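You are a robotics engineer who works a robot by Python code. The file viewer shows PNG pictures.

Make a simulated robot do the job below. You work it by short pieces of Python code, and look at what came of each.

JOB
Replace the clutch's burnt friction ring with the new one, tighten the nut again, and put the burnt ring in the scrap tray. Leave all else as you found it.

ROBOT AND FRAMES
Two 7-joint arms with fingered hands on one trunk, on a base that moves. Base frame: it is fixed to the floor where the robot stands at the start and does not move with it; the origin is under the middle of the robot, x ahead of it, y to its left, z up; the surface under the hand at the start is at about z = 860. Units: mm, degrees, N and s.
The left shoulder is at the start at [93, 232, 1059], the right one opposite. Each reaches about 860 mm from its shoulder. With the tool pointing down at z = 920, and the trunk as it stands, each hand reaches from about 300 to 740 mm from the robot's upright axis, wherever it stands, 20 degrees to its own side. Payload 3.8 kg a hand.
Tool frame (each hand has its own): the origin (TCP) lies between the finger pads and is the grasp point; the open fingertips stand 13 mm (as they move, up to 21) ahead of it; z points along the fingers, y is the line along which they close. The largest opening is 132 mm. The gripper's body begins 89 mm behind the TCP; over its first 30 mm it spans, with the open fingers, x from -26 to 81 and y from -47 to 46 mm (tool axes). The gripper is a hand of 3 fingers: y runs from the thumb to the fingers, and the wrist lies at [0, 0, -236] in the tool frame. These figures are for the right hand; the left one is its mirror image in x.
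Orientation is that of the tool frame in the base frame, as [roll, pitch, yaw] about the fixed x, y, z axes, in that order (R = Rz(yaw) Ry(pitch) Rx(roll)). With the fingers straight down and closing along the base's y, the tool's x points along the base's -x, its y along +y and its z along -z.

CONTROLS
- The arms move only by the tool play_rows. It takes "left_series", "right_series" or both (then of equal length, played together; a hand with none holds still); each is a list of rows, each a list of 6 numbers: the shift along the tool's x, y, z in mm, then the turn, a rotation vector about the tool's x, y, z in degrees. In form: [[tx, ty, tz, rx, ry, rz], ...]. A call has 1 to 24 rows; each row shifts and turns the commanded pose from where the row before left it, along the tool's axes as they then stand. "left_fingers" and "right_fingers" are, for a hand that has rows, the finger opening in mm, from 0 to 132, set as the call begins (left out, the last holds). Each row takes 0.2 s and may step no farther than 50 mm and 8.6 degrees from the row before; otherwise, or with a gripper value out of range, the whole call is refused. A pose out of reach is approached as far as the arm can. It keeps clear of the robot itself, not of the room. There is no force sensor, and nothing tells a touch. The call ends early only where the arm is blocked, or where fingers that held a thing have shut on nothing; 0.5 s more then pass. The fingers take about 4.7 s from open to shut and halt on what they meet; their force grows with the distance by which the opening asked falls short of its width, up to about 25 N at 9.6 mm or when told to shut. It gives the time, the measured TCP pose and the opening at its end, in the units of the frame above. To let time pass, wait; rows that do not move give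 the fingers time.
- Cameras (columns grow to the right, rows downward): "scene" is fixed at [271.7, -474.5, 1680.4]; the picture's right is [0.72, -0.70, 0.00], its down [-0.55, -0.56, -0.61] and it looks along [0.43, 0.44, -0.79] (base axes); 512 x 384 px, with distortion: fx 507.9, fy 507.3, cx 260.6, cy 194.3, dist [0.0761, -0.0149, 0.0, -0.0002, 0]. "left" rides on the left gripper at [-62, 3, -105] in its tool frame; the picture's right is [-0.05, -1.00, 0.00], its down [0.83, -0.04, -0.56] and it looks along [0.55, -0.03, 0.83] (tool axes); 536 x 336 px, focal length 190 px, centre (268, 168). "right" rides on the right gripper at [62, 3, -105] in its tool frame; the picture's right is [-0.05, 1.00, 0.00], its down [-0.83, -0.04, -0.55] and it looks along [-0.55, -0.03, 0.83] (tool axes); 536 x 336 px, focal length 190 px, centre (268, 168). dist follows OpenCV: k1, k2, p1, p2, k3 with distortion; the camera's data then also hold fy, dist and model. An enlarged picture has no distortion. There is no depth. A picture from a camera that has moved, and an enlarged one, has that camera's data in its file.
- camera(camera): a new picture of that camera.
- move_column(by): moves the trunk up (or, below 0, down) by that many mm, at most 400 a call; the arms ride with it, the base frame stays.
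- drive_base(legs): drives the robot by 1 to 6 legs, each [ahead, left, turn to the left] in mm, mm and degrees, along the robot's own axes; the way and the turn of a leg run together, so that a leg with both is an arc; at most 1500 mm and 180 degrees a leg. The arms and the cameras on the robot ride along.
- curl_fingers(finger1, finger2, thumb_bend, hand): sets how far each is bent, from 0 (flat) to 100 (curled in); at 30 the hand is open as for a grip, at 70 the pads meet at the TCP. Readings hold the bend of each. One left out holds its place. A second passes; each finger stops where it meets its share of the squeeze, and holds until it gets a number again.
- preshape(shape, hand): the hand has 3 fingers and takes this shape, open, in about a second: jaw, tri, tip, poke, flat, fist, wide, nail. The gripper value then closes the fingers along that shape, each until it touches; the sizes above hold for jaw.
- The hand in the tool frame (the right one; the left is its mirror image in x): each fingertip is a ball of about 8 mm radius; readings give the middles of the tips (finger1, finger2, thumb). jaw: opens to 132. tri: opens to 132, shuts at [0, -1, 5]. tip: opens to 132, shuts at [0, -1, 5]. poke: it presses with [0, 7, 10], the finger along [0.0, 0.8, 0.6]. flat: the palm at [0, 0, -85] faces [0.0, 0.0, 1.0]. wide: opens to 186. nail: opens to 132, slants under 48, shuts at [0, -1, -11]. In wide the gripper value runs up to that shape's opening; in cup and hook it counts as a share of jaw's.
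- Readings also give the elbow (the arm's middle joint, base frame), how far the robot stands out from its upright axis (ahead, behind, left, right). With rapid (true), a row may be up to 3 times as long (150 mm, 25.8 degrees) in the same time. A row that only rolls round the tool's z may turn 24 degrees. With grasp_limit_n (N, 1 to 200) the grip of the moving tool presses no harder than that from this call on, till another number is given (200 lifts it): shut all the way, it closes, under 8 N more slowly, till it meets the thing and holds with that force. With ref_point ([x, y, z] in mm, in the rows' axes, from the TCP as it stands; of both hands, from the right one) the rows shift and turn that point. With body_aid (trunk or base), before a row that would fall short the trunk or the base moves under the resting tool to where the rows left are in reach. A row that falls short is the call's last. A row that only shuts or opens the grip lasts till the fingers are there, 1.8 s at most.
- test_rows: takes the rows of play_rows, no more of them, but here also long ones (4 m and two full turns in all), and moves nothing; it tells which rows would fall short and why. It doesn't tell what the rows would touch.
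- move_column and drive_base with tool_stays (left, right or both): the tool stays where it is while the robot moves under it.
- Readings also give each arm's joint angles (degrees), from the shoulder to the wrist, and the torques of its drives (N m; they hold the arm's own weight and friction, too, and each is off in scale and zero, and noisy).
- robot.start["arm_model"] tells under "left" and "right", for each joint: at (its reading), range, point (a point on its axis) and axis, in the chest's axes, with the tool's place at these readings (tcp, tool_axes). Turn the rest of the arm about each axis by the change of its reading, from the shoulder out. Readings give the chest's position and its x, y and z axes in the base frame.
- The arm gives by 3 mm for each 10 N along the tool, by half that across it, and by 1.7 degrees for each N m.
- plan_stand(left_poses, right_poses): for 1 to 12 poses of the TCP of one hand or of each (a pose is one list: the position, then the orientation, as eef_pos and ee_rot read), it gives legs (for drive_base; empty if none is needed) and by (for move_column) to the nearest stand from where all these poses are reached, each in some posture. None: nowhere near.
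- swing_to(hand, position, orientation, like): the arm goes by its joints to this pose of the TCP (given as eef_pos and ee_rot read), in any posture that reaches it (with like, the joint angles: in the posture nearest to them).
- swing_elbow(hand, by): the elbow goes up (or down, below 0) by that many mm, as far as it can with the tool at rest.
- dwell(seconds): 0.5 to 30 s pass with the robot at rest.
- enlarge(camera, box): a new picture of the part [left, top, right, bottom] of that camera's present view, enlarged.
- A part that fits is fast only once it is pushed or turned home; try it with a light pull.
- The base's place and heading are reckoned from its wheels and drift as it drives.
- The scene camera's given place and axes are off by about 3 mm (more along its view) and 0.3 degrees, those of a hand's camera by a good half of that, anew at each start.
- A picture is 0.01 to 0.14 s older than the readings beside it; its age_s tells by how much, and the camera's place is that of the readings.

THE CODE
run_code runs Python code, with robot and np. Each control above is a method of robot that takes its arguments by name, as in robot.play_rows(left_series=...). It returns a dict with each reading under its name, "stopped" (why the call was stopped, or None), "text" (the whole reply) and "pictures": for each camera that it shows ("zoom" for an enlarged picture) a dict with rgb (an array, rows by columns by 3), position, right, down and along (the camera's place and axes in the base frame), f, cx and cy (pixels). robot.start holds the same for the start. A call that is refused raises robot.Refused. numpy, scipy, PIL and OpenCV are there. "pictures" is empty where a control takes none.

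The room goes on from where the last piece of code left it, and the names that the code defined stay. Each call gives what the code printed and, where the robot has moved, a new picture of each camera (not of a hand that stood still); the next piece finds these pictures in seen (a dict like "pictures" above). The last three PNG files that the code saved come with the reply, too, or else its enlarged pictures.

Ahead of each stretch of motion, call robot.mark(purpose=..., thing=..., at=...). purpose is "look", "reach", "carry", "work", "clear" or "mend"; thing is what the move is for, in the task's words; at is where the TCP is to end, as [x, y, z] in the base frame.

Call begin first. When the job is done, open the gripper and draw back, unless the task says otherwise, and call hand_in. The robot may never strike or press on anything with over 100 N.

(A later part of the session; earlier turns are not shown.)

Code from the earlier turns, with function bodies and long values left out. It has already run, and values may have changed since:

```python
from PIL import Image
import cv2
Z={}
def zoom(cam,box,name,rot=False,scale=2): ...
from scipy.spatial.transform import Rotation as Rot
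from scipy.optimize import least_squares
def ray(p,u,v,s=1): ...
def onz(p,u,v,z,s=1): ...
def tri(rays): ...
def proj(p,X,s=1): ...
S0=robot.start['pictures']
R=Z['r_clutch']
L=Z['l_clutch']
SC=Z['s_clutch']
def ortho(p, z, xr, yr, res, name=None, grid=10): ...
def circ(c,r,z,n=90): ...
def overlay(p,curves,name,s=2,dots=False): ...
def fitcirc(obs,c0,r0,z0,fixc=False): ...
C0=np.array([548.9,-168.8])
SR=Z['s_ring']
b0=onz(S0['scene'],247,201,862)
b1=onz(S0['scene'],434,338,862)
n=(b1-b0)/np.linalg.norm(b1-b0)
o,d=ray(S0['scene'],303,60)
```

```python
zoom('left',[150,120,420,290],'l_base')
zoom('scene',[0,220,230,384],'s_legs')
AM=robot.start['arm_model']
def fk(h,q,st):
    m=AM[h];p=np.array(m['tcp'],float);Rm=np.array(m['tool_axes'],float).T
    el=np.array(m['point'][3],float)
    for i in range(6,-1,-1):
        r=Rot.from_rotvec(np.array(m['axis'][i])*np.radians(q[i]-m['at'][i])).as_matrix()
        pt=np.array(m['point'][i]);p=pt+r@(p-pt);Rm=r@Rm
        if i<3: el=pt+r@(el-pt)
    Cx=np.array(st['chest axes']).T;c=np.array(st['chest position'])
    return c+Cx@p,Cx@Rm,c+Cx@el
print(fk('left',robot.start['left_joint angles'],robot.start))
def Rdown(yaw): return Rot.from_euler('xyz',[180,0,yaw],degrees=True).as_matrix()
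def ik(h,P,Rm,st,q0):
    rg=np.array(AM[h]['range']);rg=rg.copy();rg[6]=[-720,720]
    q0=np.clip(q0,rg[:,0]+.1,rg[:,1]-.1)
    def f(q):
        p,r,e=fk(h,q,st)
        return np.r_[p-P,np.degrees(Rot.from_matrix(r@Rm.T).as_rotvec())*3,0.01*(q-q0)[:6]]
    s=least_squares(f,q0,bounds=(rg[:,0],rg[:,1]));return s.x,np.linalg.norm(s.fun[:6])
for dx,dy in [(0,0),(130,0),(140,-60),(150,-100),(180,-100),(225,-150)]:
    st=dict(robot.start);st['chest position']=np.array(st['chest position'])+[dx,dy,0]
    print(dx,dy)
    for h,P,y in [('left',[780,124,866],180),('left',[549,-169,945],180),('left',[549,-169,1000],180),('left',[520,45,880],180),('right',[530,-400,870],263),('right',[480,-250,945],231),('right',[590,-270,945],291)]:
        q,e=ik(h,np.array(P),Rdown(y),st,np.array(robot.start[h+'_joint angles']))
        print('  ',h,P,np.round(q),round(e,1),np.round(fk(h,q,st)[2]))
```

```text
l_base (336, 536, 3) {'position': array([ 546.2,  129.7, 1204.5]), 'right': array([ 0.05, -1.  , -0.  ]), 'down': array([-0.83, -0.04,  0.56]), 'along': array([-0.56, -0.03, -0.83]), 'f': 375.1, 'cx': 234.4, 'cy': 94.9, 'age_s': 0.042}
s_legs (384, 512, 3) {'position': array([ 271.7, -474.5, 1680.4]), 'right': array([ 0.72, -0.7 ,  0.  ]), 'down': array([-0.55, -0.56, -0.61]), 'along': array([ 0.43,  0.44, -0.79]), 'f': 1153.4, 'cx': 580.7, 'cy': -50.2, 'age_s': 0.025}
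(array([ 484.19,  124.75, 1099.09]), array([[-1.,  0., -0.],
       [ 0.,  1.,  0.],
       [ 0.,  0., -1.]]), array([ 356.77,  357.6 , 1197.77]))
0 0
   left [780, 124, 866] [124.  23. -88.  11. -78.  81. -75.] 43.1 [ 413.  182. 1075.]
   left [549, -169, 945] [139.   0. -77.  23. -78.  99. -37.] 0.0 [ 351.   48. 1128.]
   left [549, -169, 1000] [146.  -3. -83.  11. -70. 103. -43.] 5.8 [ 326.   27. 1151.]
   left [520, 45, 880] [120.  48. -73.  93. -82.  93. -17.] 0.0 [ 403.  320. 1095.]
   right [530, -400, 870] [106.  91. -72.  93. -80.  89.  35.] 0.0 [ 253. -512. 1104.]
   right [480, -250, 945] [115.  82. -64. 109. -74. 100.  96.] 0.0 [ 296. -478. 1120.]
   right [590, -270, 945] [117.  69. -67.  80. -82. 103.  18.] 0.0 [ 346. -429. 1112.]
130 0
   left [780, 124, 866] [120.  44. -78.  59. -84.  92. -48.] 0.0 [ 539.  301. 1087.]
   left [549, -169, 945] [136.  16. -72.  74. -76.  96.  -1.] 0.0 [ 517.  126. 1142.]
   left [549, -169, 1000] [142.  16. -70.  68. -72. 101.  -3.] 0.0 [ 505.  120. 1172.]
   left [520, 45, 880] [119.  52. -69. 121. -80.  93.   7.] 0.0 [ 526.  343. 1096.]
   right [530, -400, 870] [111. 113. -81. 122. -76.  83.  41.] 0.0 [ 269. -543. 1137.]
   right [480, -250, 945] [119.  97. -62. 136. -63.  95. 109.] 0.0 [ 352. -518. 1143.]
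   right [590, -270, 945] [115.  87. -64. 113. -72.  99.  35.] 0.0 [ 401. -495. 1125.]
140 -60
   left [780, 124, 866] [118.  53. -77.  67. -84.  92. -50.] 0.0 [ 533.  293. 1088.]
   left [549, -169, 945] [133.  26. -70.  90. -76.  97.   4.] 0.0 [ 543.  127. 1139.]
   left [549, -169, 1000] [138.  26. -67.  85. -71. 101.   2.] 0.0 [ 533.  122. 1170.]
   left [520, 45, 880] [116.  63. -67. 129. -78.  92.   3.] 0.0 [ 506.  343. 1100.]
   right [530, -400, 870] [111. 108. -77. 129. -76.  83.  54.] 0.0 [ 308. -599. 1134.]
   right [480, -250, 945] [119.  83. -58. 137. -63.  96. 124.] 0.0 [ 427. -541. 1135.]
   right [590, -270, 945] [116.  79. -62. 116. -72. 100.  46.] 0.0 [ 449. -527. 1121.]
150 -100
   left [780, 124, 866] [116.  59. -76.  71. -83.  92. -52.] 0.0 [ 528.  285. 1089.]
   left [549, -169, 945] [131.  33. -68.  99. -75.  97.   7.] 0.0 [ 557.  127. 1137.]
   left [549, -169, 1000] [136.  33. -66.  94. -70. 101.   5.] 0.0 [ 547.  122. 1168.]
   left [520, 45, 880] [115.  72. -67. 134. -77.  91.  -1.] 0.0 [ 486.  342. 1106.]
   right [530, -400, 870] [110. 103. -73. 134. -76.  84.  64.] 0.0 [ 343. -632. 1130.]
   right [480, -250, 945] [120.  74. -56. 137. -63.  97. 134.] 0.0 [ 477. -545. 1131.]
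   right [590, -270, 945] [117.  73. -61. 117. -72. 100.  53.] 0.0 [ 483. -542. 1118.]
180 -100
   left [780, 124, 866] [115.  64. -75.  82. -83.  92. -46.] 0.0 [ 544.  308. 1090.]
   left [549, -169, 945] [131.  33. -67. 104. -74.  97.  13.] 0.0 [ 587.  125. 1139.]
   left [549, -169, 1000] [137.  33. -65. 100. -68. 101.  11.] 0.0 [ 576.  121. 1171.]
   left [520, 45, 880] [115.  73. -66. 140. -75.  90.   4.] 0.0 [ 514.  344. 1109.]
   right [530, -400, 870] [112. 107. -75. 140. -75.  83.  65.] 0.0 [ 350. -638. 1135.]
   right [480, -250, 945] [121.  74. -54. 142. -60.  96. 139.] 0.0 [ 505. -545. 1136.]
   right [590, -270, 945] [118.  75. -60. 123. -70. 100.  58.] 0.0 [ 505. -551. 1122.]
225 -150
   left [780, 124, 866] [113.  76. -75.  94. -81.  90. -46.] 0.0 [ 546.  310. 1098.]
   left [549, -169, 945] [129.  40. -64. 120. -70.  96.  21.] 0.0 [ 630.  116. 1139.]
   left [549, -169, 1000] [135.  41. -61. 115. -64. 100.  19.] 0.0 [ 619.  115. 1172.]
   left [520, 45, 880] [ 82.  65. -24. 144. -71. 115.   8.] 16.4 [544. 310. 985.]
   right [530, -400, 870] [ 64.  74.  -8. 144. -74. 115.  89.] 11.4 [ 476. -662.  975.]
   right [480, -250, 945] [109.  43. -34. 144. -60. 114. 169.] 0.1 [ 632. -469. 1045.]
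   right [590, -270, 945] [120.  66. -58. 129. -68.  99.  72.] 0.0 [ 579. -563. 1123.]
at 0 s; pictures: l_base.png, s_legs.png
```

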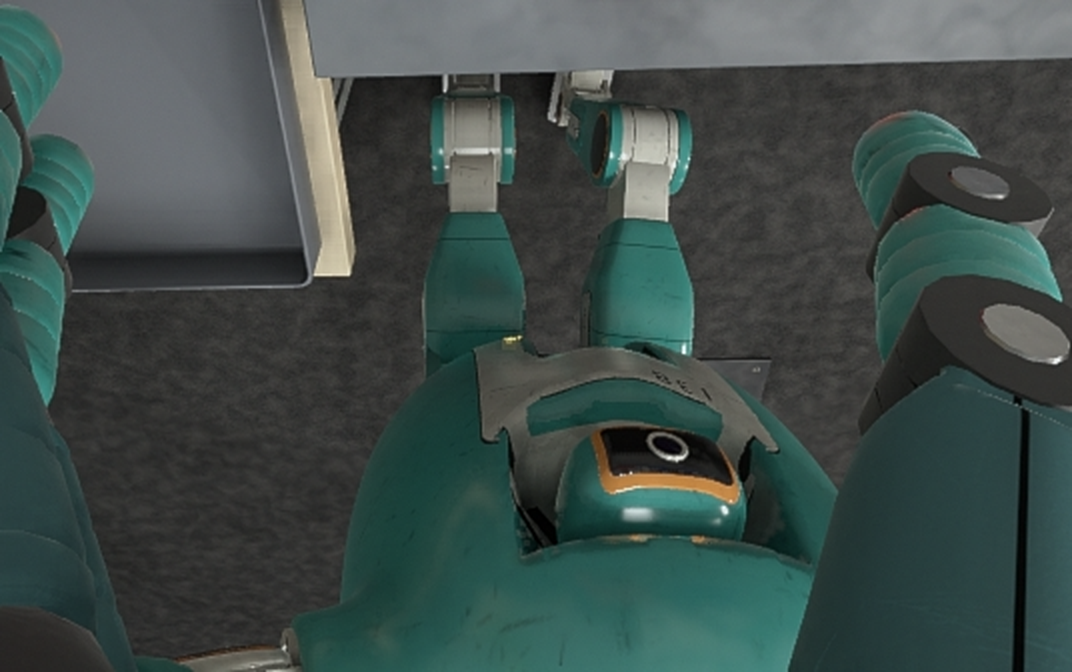

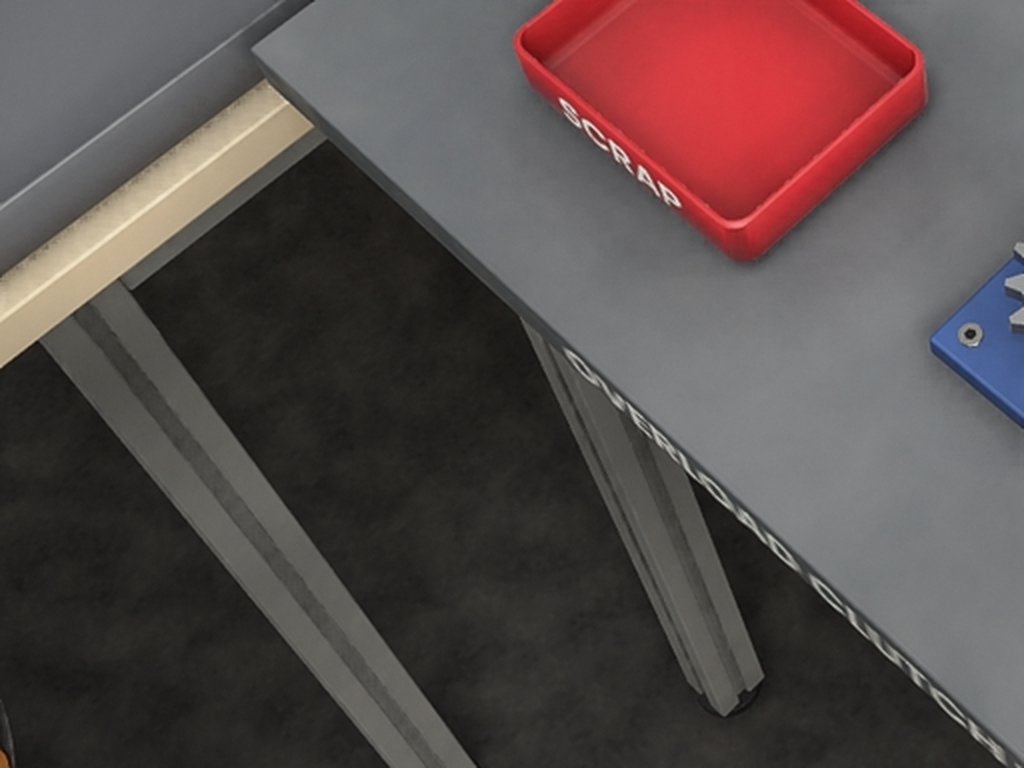

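```python
for kw in [dict(left_poses=[[780,124,875,180,0,180]]),dict(left_poses=[[740,124,875,180,0,180]]),dict(left_poses=[[700,124,875,180,0,180]]),dict(left_poses=[[650,164,875,180,0,180]]),dict(left_poses=[[549,-169,945,180,0,180]]),
   dict(left_poses=[[650,164,875,180,0,180],[650,164,960,180,0,180],[419,-129,945,180,0,180],[419,-129,1000,180,0,180],[390,85,880,180,0,180]],right_poses=[[400,-360,870,180,0,-97],[350,-210,945,180,0,-128],[460,-230,945,180,0,-68]]),
   dict(right_poses=[[400,-360,870,180,0,-97],[350,-210,945,180,0,-128],[460,-230,945,180,0,-68]]),
   dict(left_poses=[[670,164,875,180,0,180],[670,164,960,180,0,180],[439,-129,945,180,0,180],[439,-129,1000,180,0,180],[410,85,880,180,0,180]],right_poses=[[420,-360,870,180,0,-97],[370,-210,945,180,0,-128],[480,-230,945,180,0,-68]])]:
    print(kw,robot.plan_stand(**kw)['text'].replace('\n',' '))
```

```text
{'left_poses': [[780, 124, 875, 180, 0, 180]]} legs: [[225.0, -150.0, 0.0]] by: 0.0
{'left_poses': [[740, 124, 875, 180, 0, 180]]} legs: [[150.0, -75.0, 0.0]] by: 0.0
{'left_poses': [[700, 124, 875, 180, 0, 180]]} legs: [[150.0, -75.0, 0.0]] by: 0.0
{'left_poses': [[650, 164, 875, 180, 0, 180]]} legs: [[75.0, -75.0, 0.0]] by: 0.0
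{'left_poses': [[549, -169, 945, 180, 0, 180]]} legs: [[75.0, -150.0, 0.0]] by: 0.0
{'left_poses': [[650, 164, 875, 180, 0, 180], [650, 164, 960, 180, 0, 180], [419, -129, 945, 180, 0, 180], [419, -129, 1000, 180, 0, 180], [390, 85, 880, 180, 0, 180]], 'right_poses': [[400, -360, 870, 180, 0, -97], [350, -210, 945, 180, 0, -128], [460, -230, 945, 180, 0, -68]]} legs: [[75.0, -75.0, 0.0]] by: 0.0
{'right_poses': [[400, -360, 870, 180, 0, -97], [350, -210, 945, 180, 0, -128], [460, -230, 945, 180, 0, -68]]} legs: [] by: 0.0
{'left_poses': [[670, 164, 875, 180, 0, 180], [670, 164, 960, 180, 0, 180], [439, -129, 945, 180, 0, 180], [439, -129, 1000, 180, 0, 180], [410, 85, 880, 180, 0, 180]], 'right_poses': [[420, -360, 870, 180, 0, -97], [370, -210, 945, 180, 0, -128], [480, -230, 945, 180, 0, -68]]} legs: [[150.0, -75.0, 0.0]] by: -100.0
at 0 s; pictures: scene
```

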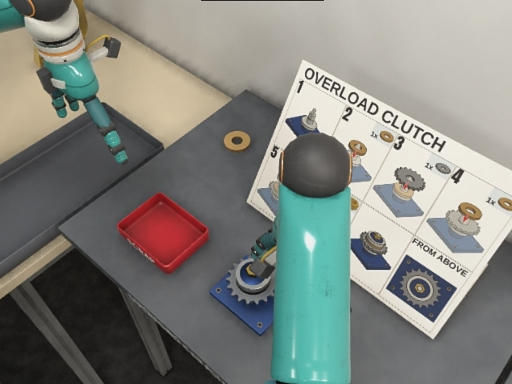

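```python
def pose(st,h): return np.array(st[h+'_eef_pos'],float),Rot.from_euler('xyz',st[h+'_ee_rot'],degrees=True).as_matrix()
def rel(P0,R0,P1,R1): return list(map(float,np.r_[R0.T@(np.array(P1)-P0),np.degrees(Rot.from_matrix(R0.T@R1).as_rotvec())]))
ST=robot.start
def test(h,poses):
    P,Rm=pose(ST,h);rows=[]
    for P1,R1 in poses:
        rows.append(rel(P,Rm,P1,R1));P,Rm=np.array(P1,float),R1
    t=robot.test_rows(**{h+'_series':rows})['text'];print(h,poses[-1][0],t.split('\n')[0]);return t
for P in [[680,164,870],[660,164,870],[650,164,870],[630,184,870],[630,184,960],[620,204,870],[620,204,960],[399,-109,945],[370,105,880]]:
    test('left',[(P,Rdown(180))])
test('right',[([380,-340,950],Rdown(263)),([380,-340,870],Rdown(263)),([310,-220,945],Rdown(231)),([330,-190,945],Rdown(231)),([440,-210,945],Rdown(291))]);
```

```text
left [680, 164, 870] every row is in reach
left [660, 164, 870] every row is in reach
left [650, 164, 870] every row is in reach
left [630, 184, 870] every row is in reach
left [630, 184, 960] every row is in reach
left [620, 204, 870] every row is in reach
left [620, 204, 960] every row is in reach
left [399, -109, 945] every row is in reach
left [370, 105, 880] every row is in reach
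right [440, -210, 945] every row is in reach
at 0 s; pictures: scene
```

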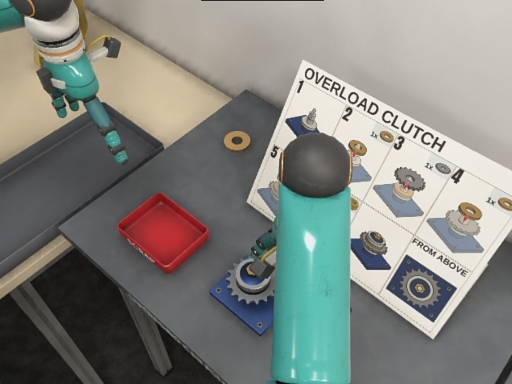

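```python
robot.mark(purpose='reach',thing='spanner',at=[546,-270,1054])
r=robot.drive_base(legs=[[130,-45,0]],tool_stays='right');print(r['text'])
ST=robot.preshape(shape='nail',hand='right');print(ST['text'])
```

```text
t: 3.6
left_eef_pos: [615.6, 84.5, 1100.0]
left_ee_rot: [-179.9, -0.1, -179.7]
left_width: 131.9
left_shape: jaw
left_bend: [30.0, 30.0, 30.0]
left_fingertips: [[-11.4, 74.2, 5.4], [12.0, 74.0, 5.1], [-0.3, -75.5, 3.6]]
left_joint angles: [138.7, 58.8, -64.4, 86.8, -65.6, 115.2, -22.9]
left_joint torques: [16.19, 4.29, 3.36, -1.72, 0.08, -0.14, 0.17]
left_elbow: [489.0, 315.8, 1197.8]
right_eef_pos: [547.2, -266.7, 1054.0]
right_ee_rot: [179.9, 0.1, -179.8]
right_width: 132.0
right_shape: jaw
right_bend: [30.0, 30.0, 30.0]
right_fingertips: [[11.9, 73.8, 5.5], [-12.3, 73.9, 4.4], [-0.3, -75.0, 3.9]]
right_joint angles: [128.3, 81.5, -57.2, 111.8, -60.1, 112.2, 158.1]
right_joint torques: [9.85, 1.95, 5.62, -1.24, 0.04, 0.06, 0.23]
right_elbow: [427.6, -510.4, 1164.0]
trunk travel left (down, up): [-347.0, 135.0]
robot x, y, heading: [128.2, -40.6, 0.3]
stands out: [572.0, 280.0, 431.0, 536.0]
chest position: [179.2, -42.9, 1044.9]
chest axes: [[0.8717, 0.004, -0.49], [-0.0047, 1.0, -0.0001], [0.49, 0.0024, 0.8717]]
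t: 4.5
left_eef_pos: [615.8, 84.5, 1099.9]
left_ee_rot: [-179.9, -0.1, -179.7]
left_width: 131.9
left_shape: jaw
left_bend: [30.0, 30.0, 30.0]
left_fingertips: [[-11.4, 74.2, 5.4], [12.0, 74.0, 5.1], [-0.3, -75.5, 3.6]]
left_joint angles: [138.7, 58.8, -64.4, 86.8, -65.6, 115.2, -22.9]
left_joint torques: [16.35, 3.94, 3.28, -1.48, 0.12, -0.15, 0.23]
left_elbow: [489.0, 315.8, 1197.8]
right_eef_pos: [547.4, -266.7, 1054.0]
right_ee_rot: [179.9, 0.1, -179.7]
right_width: 132.0
right_shape: nail
right_bend: [30.0, 30.0, 30.0]
right_fingertips: [[11.9, 73.8, 5.5], [-12.3, 73.9, 4.4], [-0.3, -75.0, 3.9]]
right_joint angles: [128.3, 81.5, -57.2, 111.8, -60.1, 112.2, 158.1]
right_joint torques: [9.42, 2.48, 5.59, -1.83, 0.02, 0.05, 0.22]
right_elbow: [427.6, -510.4, 1164.0]
trunk travel left (down, up): [-347.0, 135.0]
robot x, y, heading: [128.3, -40.6, 0.3]
stands out: [572.0, 280.0, 431.0, 536.0]
chest position: [179.4, -43.0, 1044.9]
chest axes: [[0.8717, 0.0041, -0.49], [-0.0047, 1.0, 0.0], [0.49, 0.0023, 0.8717]]
at 5 s; pictures: scene, right, left
```

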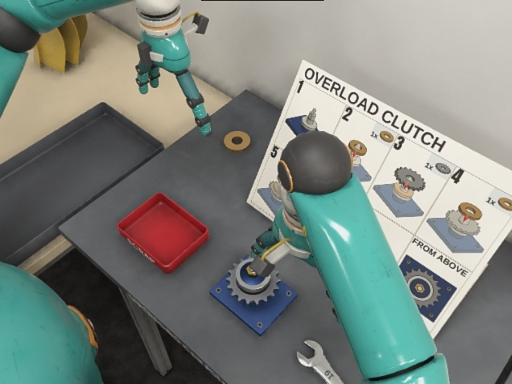

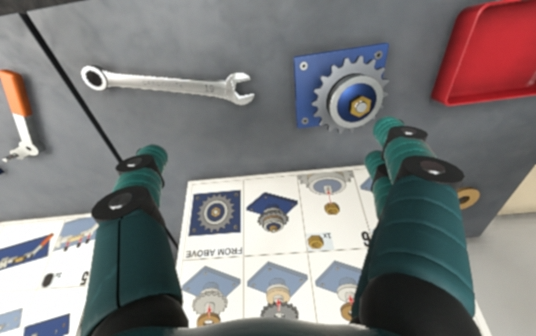

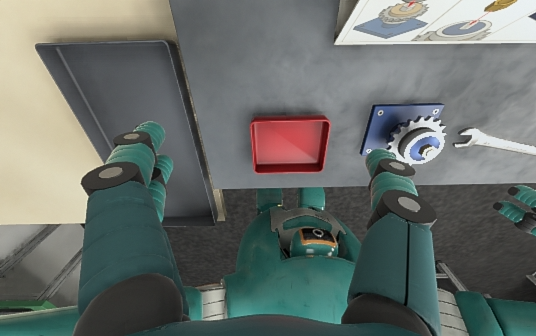

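```python
import io,contextlib
def zoom(cam,box,name,rot=False,scale=2,save=True):
    r=robot.enlarge(camera=cam,box=[int(round(b)) for b in box])
    p=r['pictures']['zoom']; Z[name]=p; p['st']={k:v for k,v in ST.items() if k!='pictures'}; p['cam']=cam
    if save:
        im=Image.fromarray(p['rgb'])
        im=im.resize((int(im.width*scale),int(im.height*scale)),Image.LANCZOS)
        if rot: im=im.rotate(180)
        im.save(name+'.png')
    return p
zoom('right',[270,35,420,140],'r_clutch1')
zoom('left',[355,90,490,175],'l_clutch1')
zoom('right',[70,40,270,140],'r_span1')
;
```

```text
Traceback (most recent call last):
  File "code11", line 15
    ;
    ^
SyntaxError: invalid syntax
at 5 s; pictures: none, as the robot has not moved
```

```python
def zoom(cam,box,name,rot=False,scale=2,save=True):
    r=robot.enlarge(camera=cam,box=[int(round(b)) for b in box])
    p=r['pictures']['zoom']; Z[name]=p; p['st']={k:v for k,v in ST.items() if k!='pictures'}; p['cam']=cam
    if save:
        im=Image.fromarray(p['rgb'])
        im=im.resize((int(im.width*scale),int(im.height*scale)),Image.LANCZOS)
        if rot: im=im.rotate(180)
        im.save(name+'.png')
    return p
zoom('right',[270,35,420,140],'r_clutch1')
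zoom('left',[355,90,490,175],'l_clutch1')
zoom('right',[70,40,270,140],'r_span1')
```

```text
at 5 s; pictures: r_clutch1.png, l_clutch1.png, r_span1.png
```

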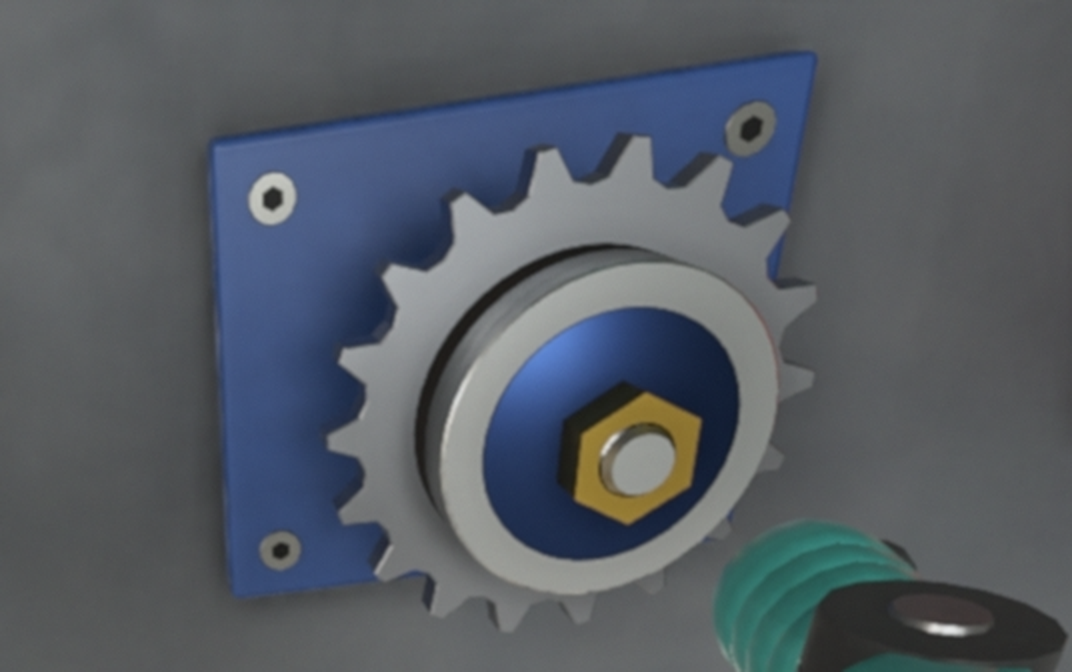

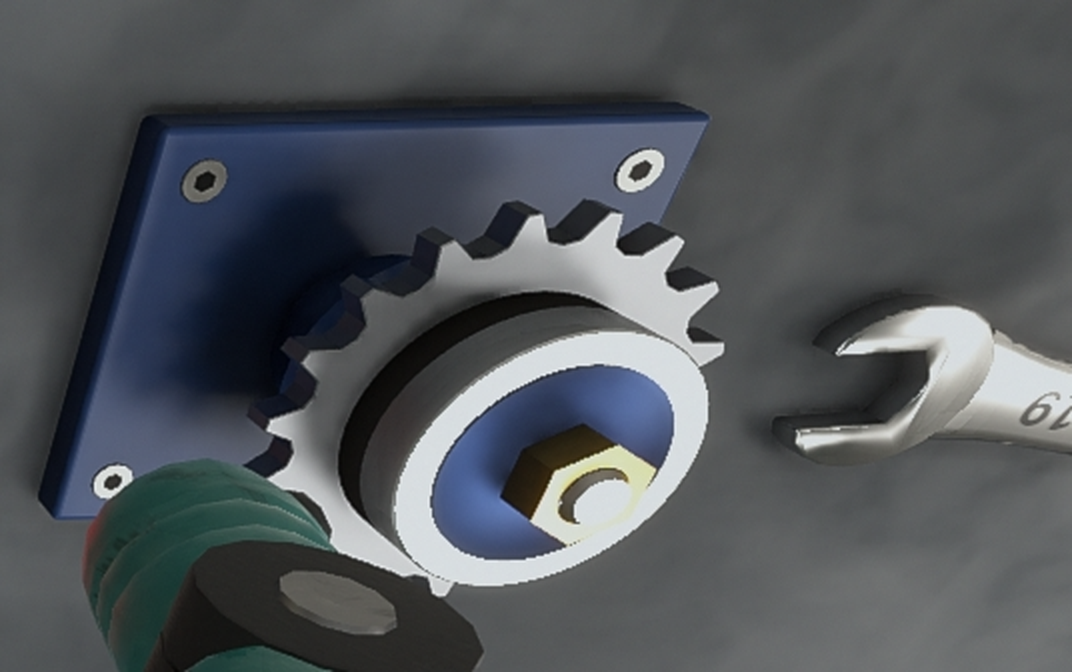

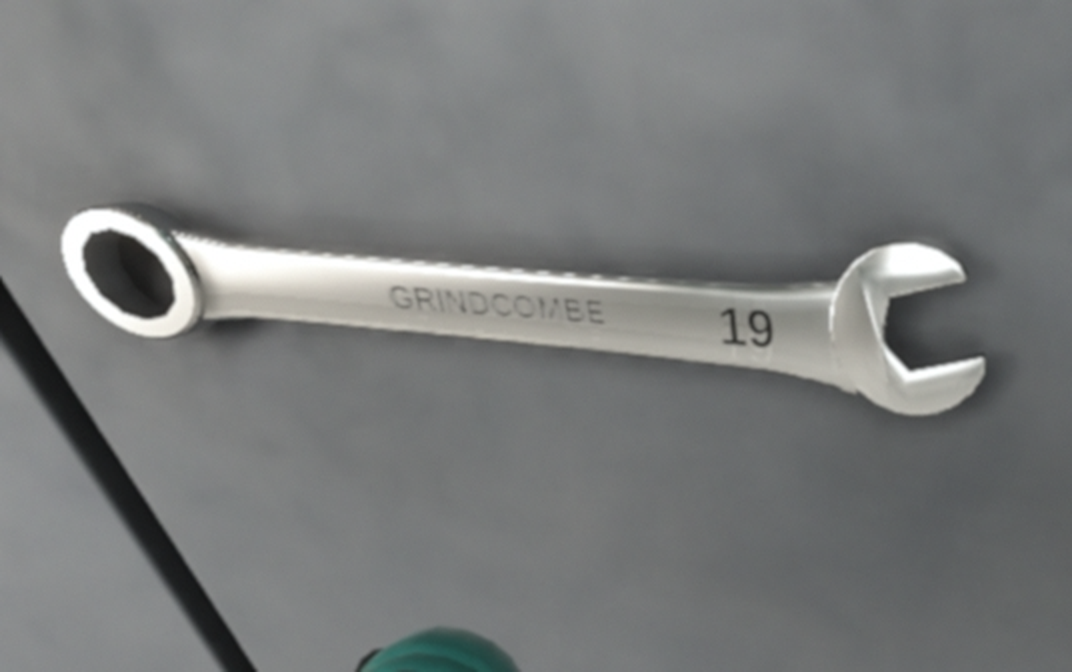

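```python
zoom('left',[446,112,536,168],'l_span1')
zoom('scene',[280,320,366,384],'s_span1')
zoom('right',[70,52,160,108],'r_ring1')
```

```text
at 5 s; pictures: l_span1.png, s_span1.png, r_ring1.png
```

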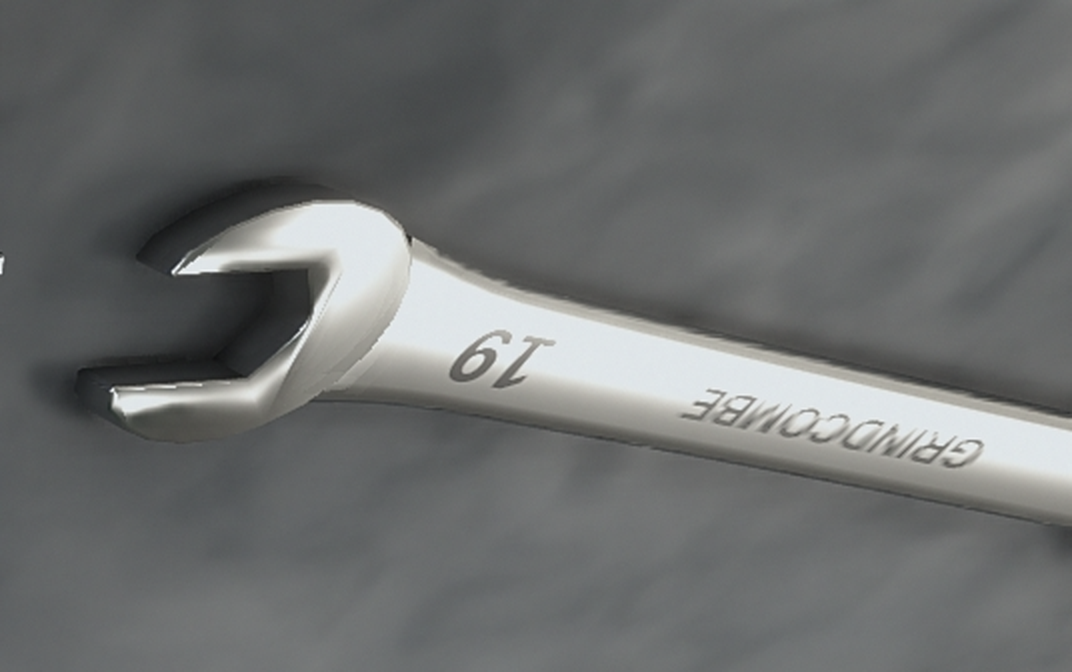

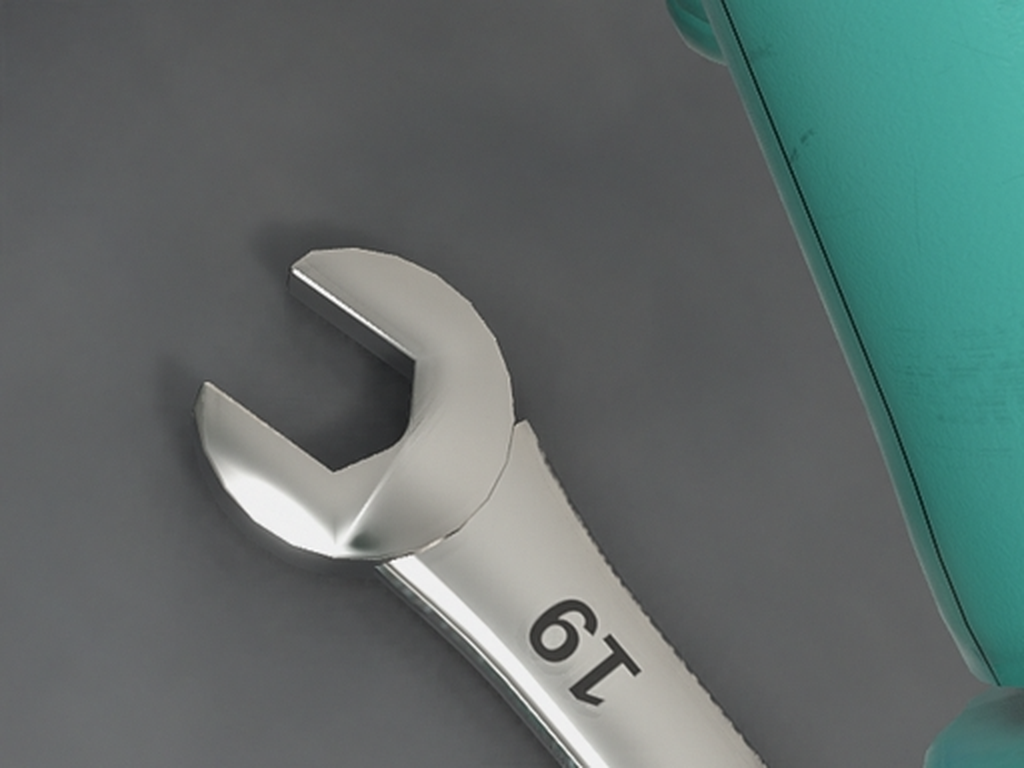

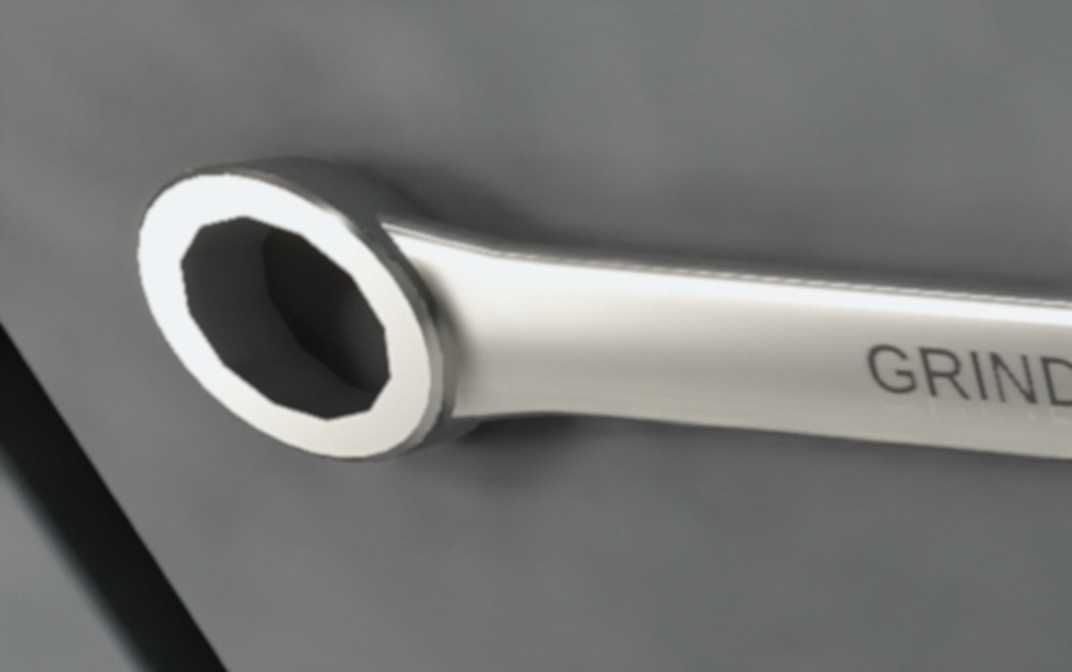

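```python
for n,c in [('r_clutch','right'),('l_clutch','left'),('s_clutch','scene'),('r_span','right')]: Z[n]['cam']=c; Z[n]['old']=True
Z['s_span1']['old']=True; Z['s_ring']['cam']='scene';Z['s_ring']['old']=True
OBS={
'r_clutch':dict(A=(756,136),B=(279,207),C=(287,556.5),T=(651,471),n3=(653,401),n2=(709,424),n1=(701,488),n0=(637,533),n5=(582,508),n4=(588,445)),
'l_clutch':dict(A=(318,539),D=(475,138),T=(1022,367),n0=(1055,290),n1=(970,329),n2=(927,403),n3=(958,438)),
's_clutch':dict(A=(290,422),B=(580,663),n2=(486,270),n3=(501,311)),
'r_clutch1':dict(A=(750,128.5),B=(272,198),C=(280,550.5),T=(643,462),n3=(645,392),n2=(701,416),n1=(692,480),n0=(628,525),n5=(573,500),n4=(580,436)),
'l_clutch1':dict(A=(112,481),D=(204,181),C=(639.5,170.5),T=(603,501),n0=(552,471),n5=(616,445),n4=(657,469),n1=(529,520),n2=(568,544),b0=(521,449),b5=(584,423),b1=(500,497),
   j1=(835,354),j2=(926,351),j4=(888,423),j5=(795,431)),
'r_span1':dict(j1=(984,356),j2=(908,372),j4=(889,298),j5=(966,281),G=(401,300),ringc=(129,273)),
'l_span1':dict(j1=(171,273),j2=(308,269),j4=(248,377),j5=(110,389),j1b=(136,258),j4b=(214,359),G=(962,453)),
's_span1':dict(j1=(292,267),j2=(416,360),j4=(333,472),j5=(206,381),j3=(404,437)),
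}
PRI={'j3':868,'j1b':None}
CAL={'right':np.zeros(6),'left':np.zeros(6),'scene':np.zeros(6),'odo':np.zeros(3)}
def corr(p,cal=None,extra=None):
    cal=cal or CAL
    M=np.array([p['right'],p['down'],p['along']],float).T;c=cal[p['cam']].copy()
    if extra is not None: c=c+extra
    pos=np.array(p['position'])+M@c[:3];M=M@Rot.from_rotvec(np.radians(c[3:])).as_matrix()
    if p.get('old') or p['cam']=='scene':
        o=cal['odo'];Rz=Rot.from_euler('z',o[2],degrees=True).as_matrix();c0=np.array([550,-170,0])
        pos=c0+Rz@(pos-c0)+[o[0],o[1],0];M=Rz@M
    q=dict(p);q.update(position=pos,right=M[:,0],down=M[:,1],along=M[:,2]);return q
PT={}
def bundle(extra_res=None,show=True):
    global CAL,PT
    cnt={}
    for im,o in OBS.items():
        for k in o: cnt.setdefault(k,[]).append(im)
    names=[k for k in cnt if len(cnt[k])>1]
    ims=list(OBS)
    X0=[tri([ray(corr(Z[im]),*OBS[im][k],2) for im in cnt[k]])[0] for k in names]
    x0=np.r_[CAL['right'],CAL['left'],CAL['scene'],CAL['odo'],np.zeros(6*len(ims)),np.ravel(X0)]
    def un(x):
        cal=dict(right=x[:6],left=x[6:12],scene=x[12:18],odo=x[18:21]);e=x[21:21+6*len(ims)].reshape(-1,6);P=dict(zip(names,x[21+6*len(ims):].reshape(-1,3)));return cal,e,P
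    def f(x,rep=False):
        cal,e,P=un(x);out=[]
        for i,im in enumerate(ims):
            q=corr(Z[im],cal,e[i]);ks=[k for k in OBS[im] if k in P]
            d=proj(q,[P[k] for k in ks],2)-np.array([OBS[im][k] for k in ks]);out+=list(d.ravel()/1.0)
            if rep: print(im,np.round(np.abs(d).max(),1),np.round(e[i],2))
            out+=list(e[i]/([.25]*3+[.06]*3 if Z[im]['cam']!='scene' else [.01]*3+[.002]*3))
        out+=list(cal['right']/([1.5]*3+[.17]*3))+list(cal['left']/([1.5]*3+[.17]*3))+list(cal['scene']/[3,3,5,.3,.3,.3])+list(cal['odo']/[4,4,.4])
        out+=[(P[k][2]-P['A'][2])/0.1 for k in 'BCD']+list((np.mean([P[k] for k in 'ABCD'],0)-P['T'])[:2]/0.1)
        if extra_res: out+=list(extra_res(P,cal))
        return np.array(out)
    s=least_squares(f,x0,loss='soft_l1');CAL,e,PT=un(s.x)
    for i,im in enumerate(ims): Z[im]['e']=e[i]
    if show:
        f(s.x,True);print(CAL)
        print({k:list(np.round(v,1)) for k,v in PT.items()})
def ex(P,cal):
    return [(P['n%d'%i][2]-P['n0'][2])/.1 for i in range(1,6)]+list((np.mean([P['n%d'%i] for i in range(6)],0)-P['T'])[:2]/.1)
bundle(ex)
def report():
    for i in range(6):
        d=PT['n%d'%i]-PT['T'];print(i,np.hypot(*d[:2]).round(2),(np.degrees(np.arctan2(d[1],d[0]))%60).round(1))
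report()
def zat(p,uv,xy,s=2):
    o,d=ray(p,*uv,s);t=((np.array(xy[:2])-o[:2])@d[:2])/(d[:2]@d[:2]);return o+t*d
q=corr(Z['l_clutch1']);print([zat(q,OBS['l_clutch1']['b%d'%i],PT['n%d'%i]) for i in (0,5,1)])
q=corr(Z['l_span1']);print(zat(q,(136,258),PT['j1']),zat(q,(214,359),PT['j4']))
print(onz(corr(Z['s_span1']),404,437,PT['j2'][2],2),onz(corr(Z['r_span1']),129,273,871,2))
```

```text
r_clutch 2.6 [-0.01  0.04 -0.04  0.02  0.01  0.01]
l_clutch 4.6 [-0.01 -0.02  0.04  0.01 -0.   -0.01]
s_clutch 1.1 [ 0. -0.  0.  0.  0. -0.]
r_clutch1 2.8 [-0.01 -0.08  0.06 -0.   -0.   -0.02]
l_clutch1 66.9 [ 0.01  0.01 -0.06  0.    0.01  0.01]
r_span1 3.8 [ 0.01  0.03  0.01 -0.01  0.    0.01]
l_span1 0.8 [ 0.    0.03  0.   -0.01  0.01  0.  ]
s_span1 2.1 [-0.  0. -0. -0. -0.  0.]
{'right': array([-0.3 , -0.27,  1.4 ,  0.11,  0.04,  0.09]), 'left': array([ 0.03,  0.81, -0.83, -0.  ,  0.15,  0.05]), 'scene': array([-1.57, -0.5 ,  1.06, -0.1 , -0.04, -0.13]), 'odo': array([0.31, 1.24, 0.05])}
{'A': [np.float64(507.1), np.float64(-123.6), np.float64(872.4)], 'B': [np.float64(515.0), np.float64(-219.7), np.float64(872.4)], 'C': [np.float64(591.0), np.float64(-213.6), np.float64(872.4)], 'T': [np.float64(549.1), np.float64(-168.6), np.float64(952.9)], 'n3': [np.float64(538.1), np.float64(-169.5), np.float64(950.5)], 'n2': [np.float64(542.5), np.float64(-159.5), np.float64(950.6)], 'n1': [np.float64(553.2), np.float64(-158.2), np.float64(950.6)], 'n0': [np.float64(560.1), np.float64(-167.6), np.float64(950.6)], 'n5': [np.float64(555.8), np.float64(-177.7), np.float64(950.3)], 'n4': [np.float64(544.9), np.float64(-179.0), np.float64(950.6)], 'D': [np.float64(583.1), np.float64(-117.4), np.float64(872.4)], 'j1': [np.float64(549.0), np.float64(-290.3), np.float64(867.4)], 'j2': [np.float64(551.3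), np.float64(-311.2), np.float64(868.0)], 'j4': [np.float64(532.1), np.float64(-313.9), np.float64(868.0)], 'j5': [np.float64(528.6), np.float64(-293.0), np.float64(867.5)], 'G': [np.float64(526.0), np.float64(-441.8), np.float64(869.4)]}
0 11.09 5.2
1 11.14 8.1
2 11.15 5.9
3 10.99 5.1
4 11.18 8.2
5 11.33 6.3
[array([ 551.34, -163.2 ,  935.57]), array([ 555.52, -177.6 ,  930.64]), array([ 545.86, -154.26,  946.45])]
[ 548.9  -290.23  860.67] [ 532.24 -313.97  861.15]
[ 542.19 -317.14  868.04] [ 515.98 -508.47  871.  ]
at 5 s; pictures: none, as the robot has not moved
```

```python
o=OBS['l_clutch1']
for k in ['n0','n1','n2','n4','n5','b0','b5','b1']: o.pop(k)
o.update(n0=(616,445),n1=(552,471),n2=(529,520),n3=(568,544),n5=(657,469))
np.set_printoptions(legacy='1.25')
bundle(ex);report()
q=corr(Z['l_clutch1']);print([zat(q,uv,PT[k]) for k,uv in (('n1',(521,449)),('n0',(584,423)),('n2',(500,497)))])
q=corr(Z['l_span1']);print(zat(q,(136,258),PT['j1']),zat(q,(214,359),PT['j4']))
ortho(corr(Z['r_span1']),868,(490,600),(-560,-270),0.25,'o_span',20)
q=corr(Z['l_clutch1']);C0=PT['T'][:2]
overlay(q,[circ(C0,29,935.5),circ(C0,29,925.5),circ(C0,29,917.5),circ(C0,22,936.5),circ(C0,6,950.5)],'ov',dots=True)
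q=corr(Z['r_ring1']);a=onz(q,245,217,872,2);print(a, [onz(q,*uv,872,2) for uv in [(202,227),(181,264),(193,318),(228,370),(276,405),(327,420),(368,410),(390,376),(384,328),(350,276),(301,235)]])
```

```text
r_clutch 2.4 [-0.01  0.03 -0.04  0.02  0.01  0.01]
l_clutch 3.4 [-0.01 -0.06  0.08  0.01 -0.01 -0.02]
s_clutch 0.6 [ 0. -0.  0.  0.  0. -0.]
r_clutch1 2.7 [-0.01 -0.09  0.06  0.01 -0.01 -0.01]
l_clutch1 2.1 [-0.    0.05 -0.1   0.    0.01  0.01]
r_span1 3.7 [ 0.01  0.05  0.01 -0.02  0.    0.01]
l_span1 0.8 [ 0.01  0.03 -0.   -0.01  0.01  0.01]
s_span1 2.3 [-0.  0. -0. -0. -0.  0.]
{'right': array([-0.3 , -0.38,  1.64,  0.09,  0.04,  0.15]), 'left': array([ 0.02,  0.82, -0.88,  0.02,  0.11, -0.01]), 'scene': array([-1.42, -0.75,  0.31, -0.1 , -0.04, -0.12]), 'odo': array([0.27, 1.25, 0.01])}
{'A': [507.4, -123.3, 871.9], 'B': [515.1, -219.5, 871.9], 'C': [591.2, -213.5, 871.9], 'T': [549.3, -168.4, 952.5], 'n3': [538.4, -169.3, 950.0], 'n2': [543.0, -159.1, 950.0], 'n1': [553.9, -157.9, 950.0], 'n0': [560.4, -167.3, 950.0], 'n5': [555.8, -177.7, 950.0], 'n4': [545.1, -178.7, 950.0], 'D': [583.3, -117.1, 871.9], 'j1': [549.3, -290.2, 866.8], 'j2': [551.5, -311.1, 867.4], 'j4': [532.3, -313.9, 867.4], 'j5': [528.8, -292.9, 866.9], 'G': [526.1, -442.1, 868.5]}
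0 11.18 5.2
1 11.36 6.4
2 11.17 4.4
3 11.0 5.2
4 11.17 7.7
5 11.4 4.9
[array([ 554.02, -158.02,  940.59]), array([ 560.34, -167.29,  940.76]), array([ 543.25, -159.27,  940.57])]
[ 549.12 -290.16  860.01] [ 532.46 -313.93  860.46]
[ 505.67 -506.21  872.  ] [array([ 506.42, -511.65,  872.  ]), array([ 509.98, -516.24,  872.  ]), array([ 515.54, -518.14,  872.  ]), array([ 521.15, -517.28,  872.  ]), array([ 525.15, -513.81,  872.  ]), array([ 527.07, -508.72,  872.  ]), array([ 526.23, -503.28,  872.  ]), array([ 522.74, -498.7 ,  872.  ]), array([ 517.68, -496.65,  872.  ]), array([ 512.16, -497.63,  872.  ]), array([ 507.77, -500.9 ,  872.  ])]
at 5 s; pictures: o_span.png, ov.png
```

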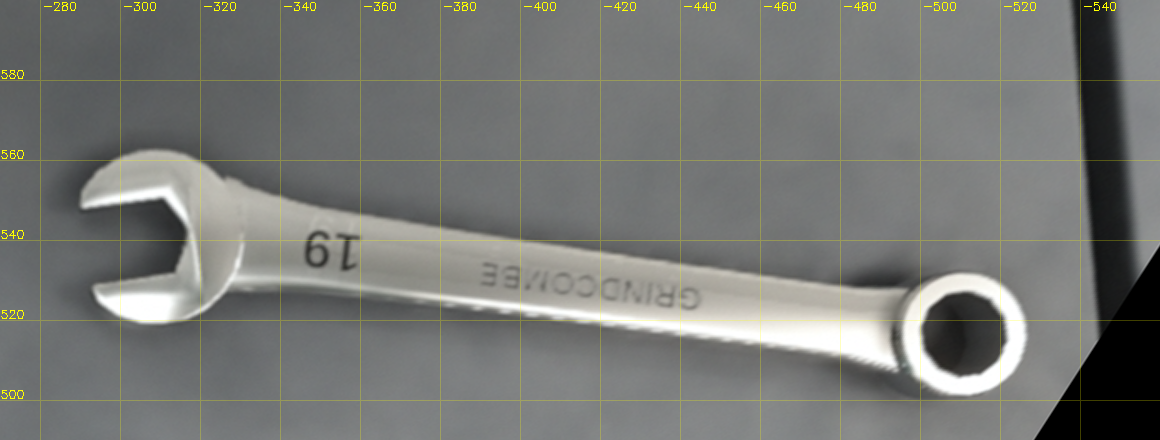

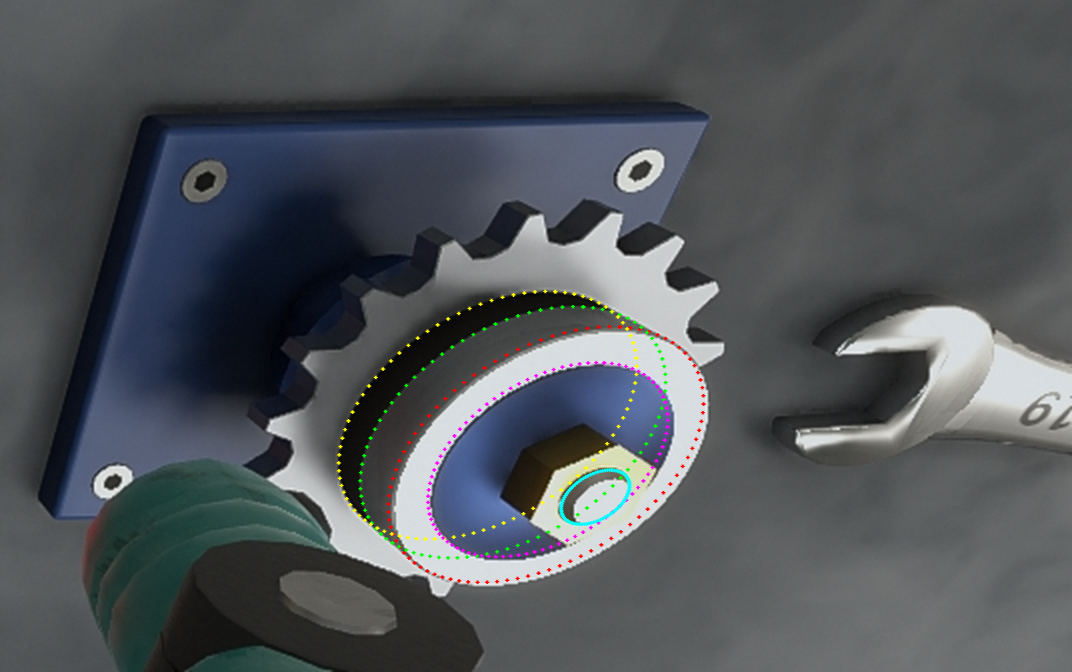

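```python
from scipy.spatial.transform import Slerp
CMD={h:pose(ST,h) for h in ('left','right')}
def yawof(Rm): return np.degrees(np.arctan2(Rm[1,0],Rm[0,0]))%360
def ease(n,flat=0.5):
    t=(np.arange(n)+.5)/n;a=(1-flat)/2
    v=np.minimum(1,np.minimum(t,1-t)/a) if a>0 else np.ones(n);return np.cumsum(v)/v.sum()
def path(h,wps,n=None,v=30,w=7,flat=0.5,smooth=0,start=None):
    """poses through way points (P,R); corners rounded by smooth (in rows)"""
    pts=[start or CMD[h]]+[(np.array(P,float),Rm) for P,Rm in wps]
    d=[max(np.linalg.norm(b[0]-a[0])/v,np.degrees(Rot.from_matrix(a[1].T@b[1]).magnitude())/w,1e-6) for a,b in zip(pts,pts[1:])]
    S=np.r_[0,np.cumsum(d)]
    if n is None: n=max(2,int(np.ceil(S[-1]/((1+flat)/2))))
    sl=Slerp(S,Rot.from_matrix([p[1] for p in pts]));PP=np.array([p[0] for p in pts]);out=[]
    for s in np.clip(ease(n,flat)*S[-1],0,S[-1]):
        k=min(smooth,s,S[-1]-s);ss=np.clip(s+np.linspace(-k,k,9),0,S[-1])
        out.append((np.array([np.interp(ss,S,PP[:,i]).mean() for i in range(3)]),sl(ss).mean().as_matrix()))
    return out
def torows(h,poses):
    P,Rm=CMD[h];rows=[]
    for P1,R1 in poses: rows.append(rel(P,Rm,P1,R1));P,Rm=P1,R1
    return rows
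def status(h):
    P,Rm=pose(ST,h)
    print(h,'t',ST['t'],'pos',P,'yaw',round(yawof(Rm),1),'| err',P-CMD[h][0],np.degrees(Rot.from_matrix(Rm@CMD[h][1].T).as_rotvec()),'| w',ST[h+'_width'],'stop',ST['stopped'])
    print('   tips',ST[h+'_fingertips'],'bend',ST[h+'_bend'],'\n   q',ST[h+'_joint angles'],'tau',ST[h+'_joint torques'])
LOG=[]
def play(left=None,right=None,lf=None,rf=None,quiet=False,**kw):
    global ST
    seq={h:list(p) for h,p in (('left',left),('right',right)) if p is not None}
    n=max(len(p) for p in seq.values())
    for h in seq: seq[h]+= [seq[h][-1]]*(n-len(seq[h]))
    for i in range(0,n,24):
        a=dict(kw)
        for h in seq: a[h+'_series']=torows(h,seq[h][i:i+24])
        if i==0:
            if lf is not None: a['left_fingers']=lf
            if rf is not None: a['right_fingers']=rf
        ST=robot.play_rows(**a)
        for h in seq: CMD[h]=seq[h][i:i+24][-1]
        LOG.append(({k:v for k,v in ST.items() if k!='pictures'},dict(CMD)))
        if ST['stopped']: print('STOPPED',ST['text']);break
    if not quiet:
        for h in seq: status(h)
    return not ST['stopped']
def u(a): return np.array([np.cos(np.radians(a)),np.sin(np.radians(a)),0])
GP=np.array([527.6,-416.2,0])
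robot.mark(purpose='reach',thing='spanner',at=[527.6,-416.2,866])
play(right=path('right',[(GP+[0,0,935],Rdown(262.9)),(GP+[0,0,895],Rdown(262.9))],n=19,smooth=1.5),rf=30)
print(ST['text'])
```

```text
right t 8.6 pos [ 525.7 -417.7  895.7] yaw 262.9 | err [-1.9 -1.5  0.7] [-0.07  0.21 -0.  ] | w 31.7 stop None
   tips [[11.9, 23.5, -11.2], [-11.3, 23.2, -11.1], [-0.3, -24.3, -12.6]] bend [65.0, 65.0, 50.0] 
   q [104.4, 111.6, -67.9, 124.5, -72.7, 86.9, 46.6] tau [5.3, 6.53, 6.01, -1.04, -0.07, 0.01, 0.24]
t: 8.6
left_eef_pos: [615.8, 84.5, 1100.0]
left_ee_rot: [-179.9, -0.1, -179.7]
left_width: 131.9
left_shape: jaw
left_bend: [30.0, 30.0, 30.0]
left_fingertips: [[-11.4, 74.2, 5.4], [12.0, 74.0, 5.1], [-0.3, -75.5, 3.6]]
left_joint angles: [138.7, 58.8, -64.4, 86.7, -65.6, 115.2, -22.9]
left_joint torques: [16.28, 3.58, 3.45, -2.08, 0.13, -0.18, 0.21]
left_elbow: [489.0, 315.8, 1197.8]
right_eef_pos: [525.7, -417.7, 895.7]
right_ee_rot: [179.8, -0.1, -97.1]
right_width: 31.7
right_shape: nail
right_bend: [65.0, 65.0, 50.0]
right_fingertips: [[11.9, 23.5, -11.2], [-11.3, 23.2, -11.1], [-0.3, -24.3, -12.6]]
right_joint angles: [104.4, 111.6, -67.9, 124.5, -72.7, 86.9, 46.6]
right_joint torques: [5.3, 6.53, 6.01, -1.04, -0.07, 0.01, 0.24]
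right_elbow: [277.9, -584.1, 1139.7]
right joints allow a turn about the tool's z of: [120.0, -210.0]
trunk travel left (down, up): [-347.0, 135.0]
robot x, y, heading: [128.3, -40.6, 0.3]
stands out: [572.0, 280.0, 431.0, 617.0]
chest position: [179.4, -43.0, 1044.6]
chest axes: [[0.8715, 0.0041, -0.4903], [-0.0047, 1.0, 0.0], [0.4903, 0.0023, 0.8715]]
at 9 s; pictures: scene, right
```

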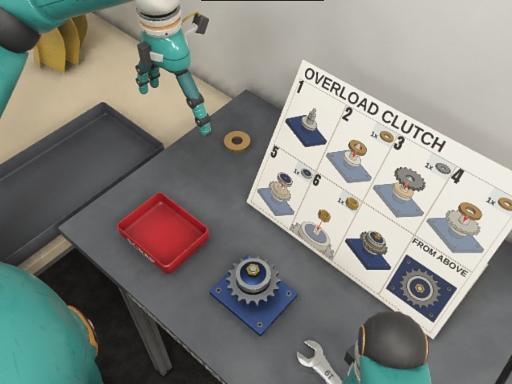

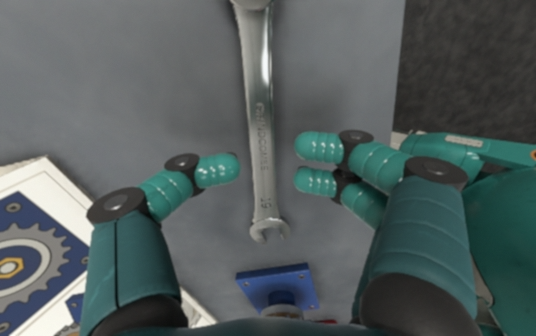

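```python
zoom('scene',[250,150,370,260],'s_sheet3')
zoom('right',[160,110,380,250],'r_fing')
zoom('scene',[205,245,305,340],'s_clutch2')
r=robot.camera(camera='right');print(r['text'])
```

```text
taken
at 9 s; pictures: s_sheet3.png, r_fing.png, s_clutch2.png
```

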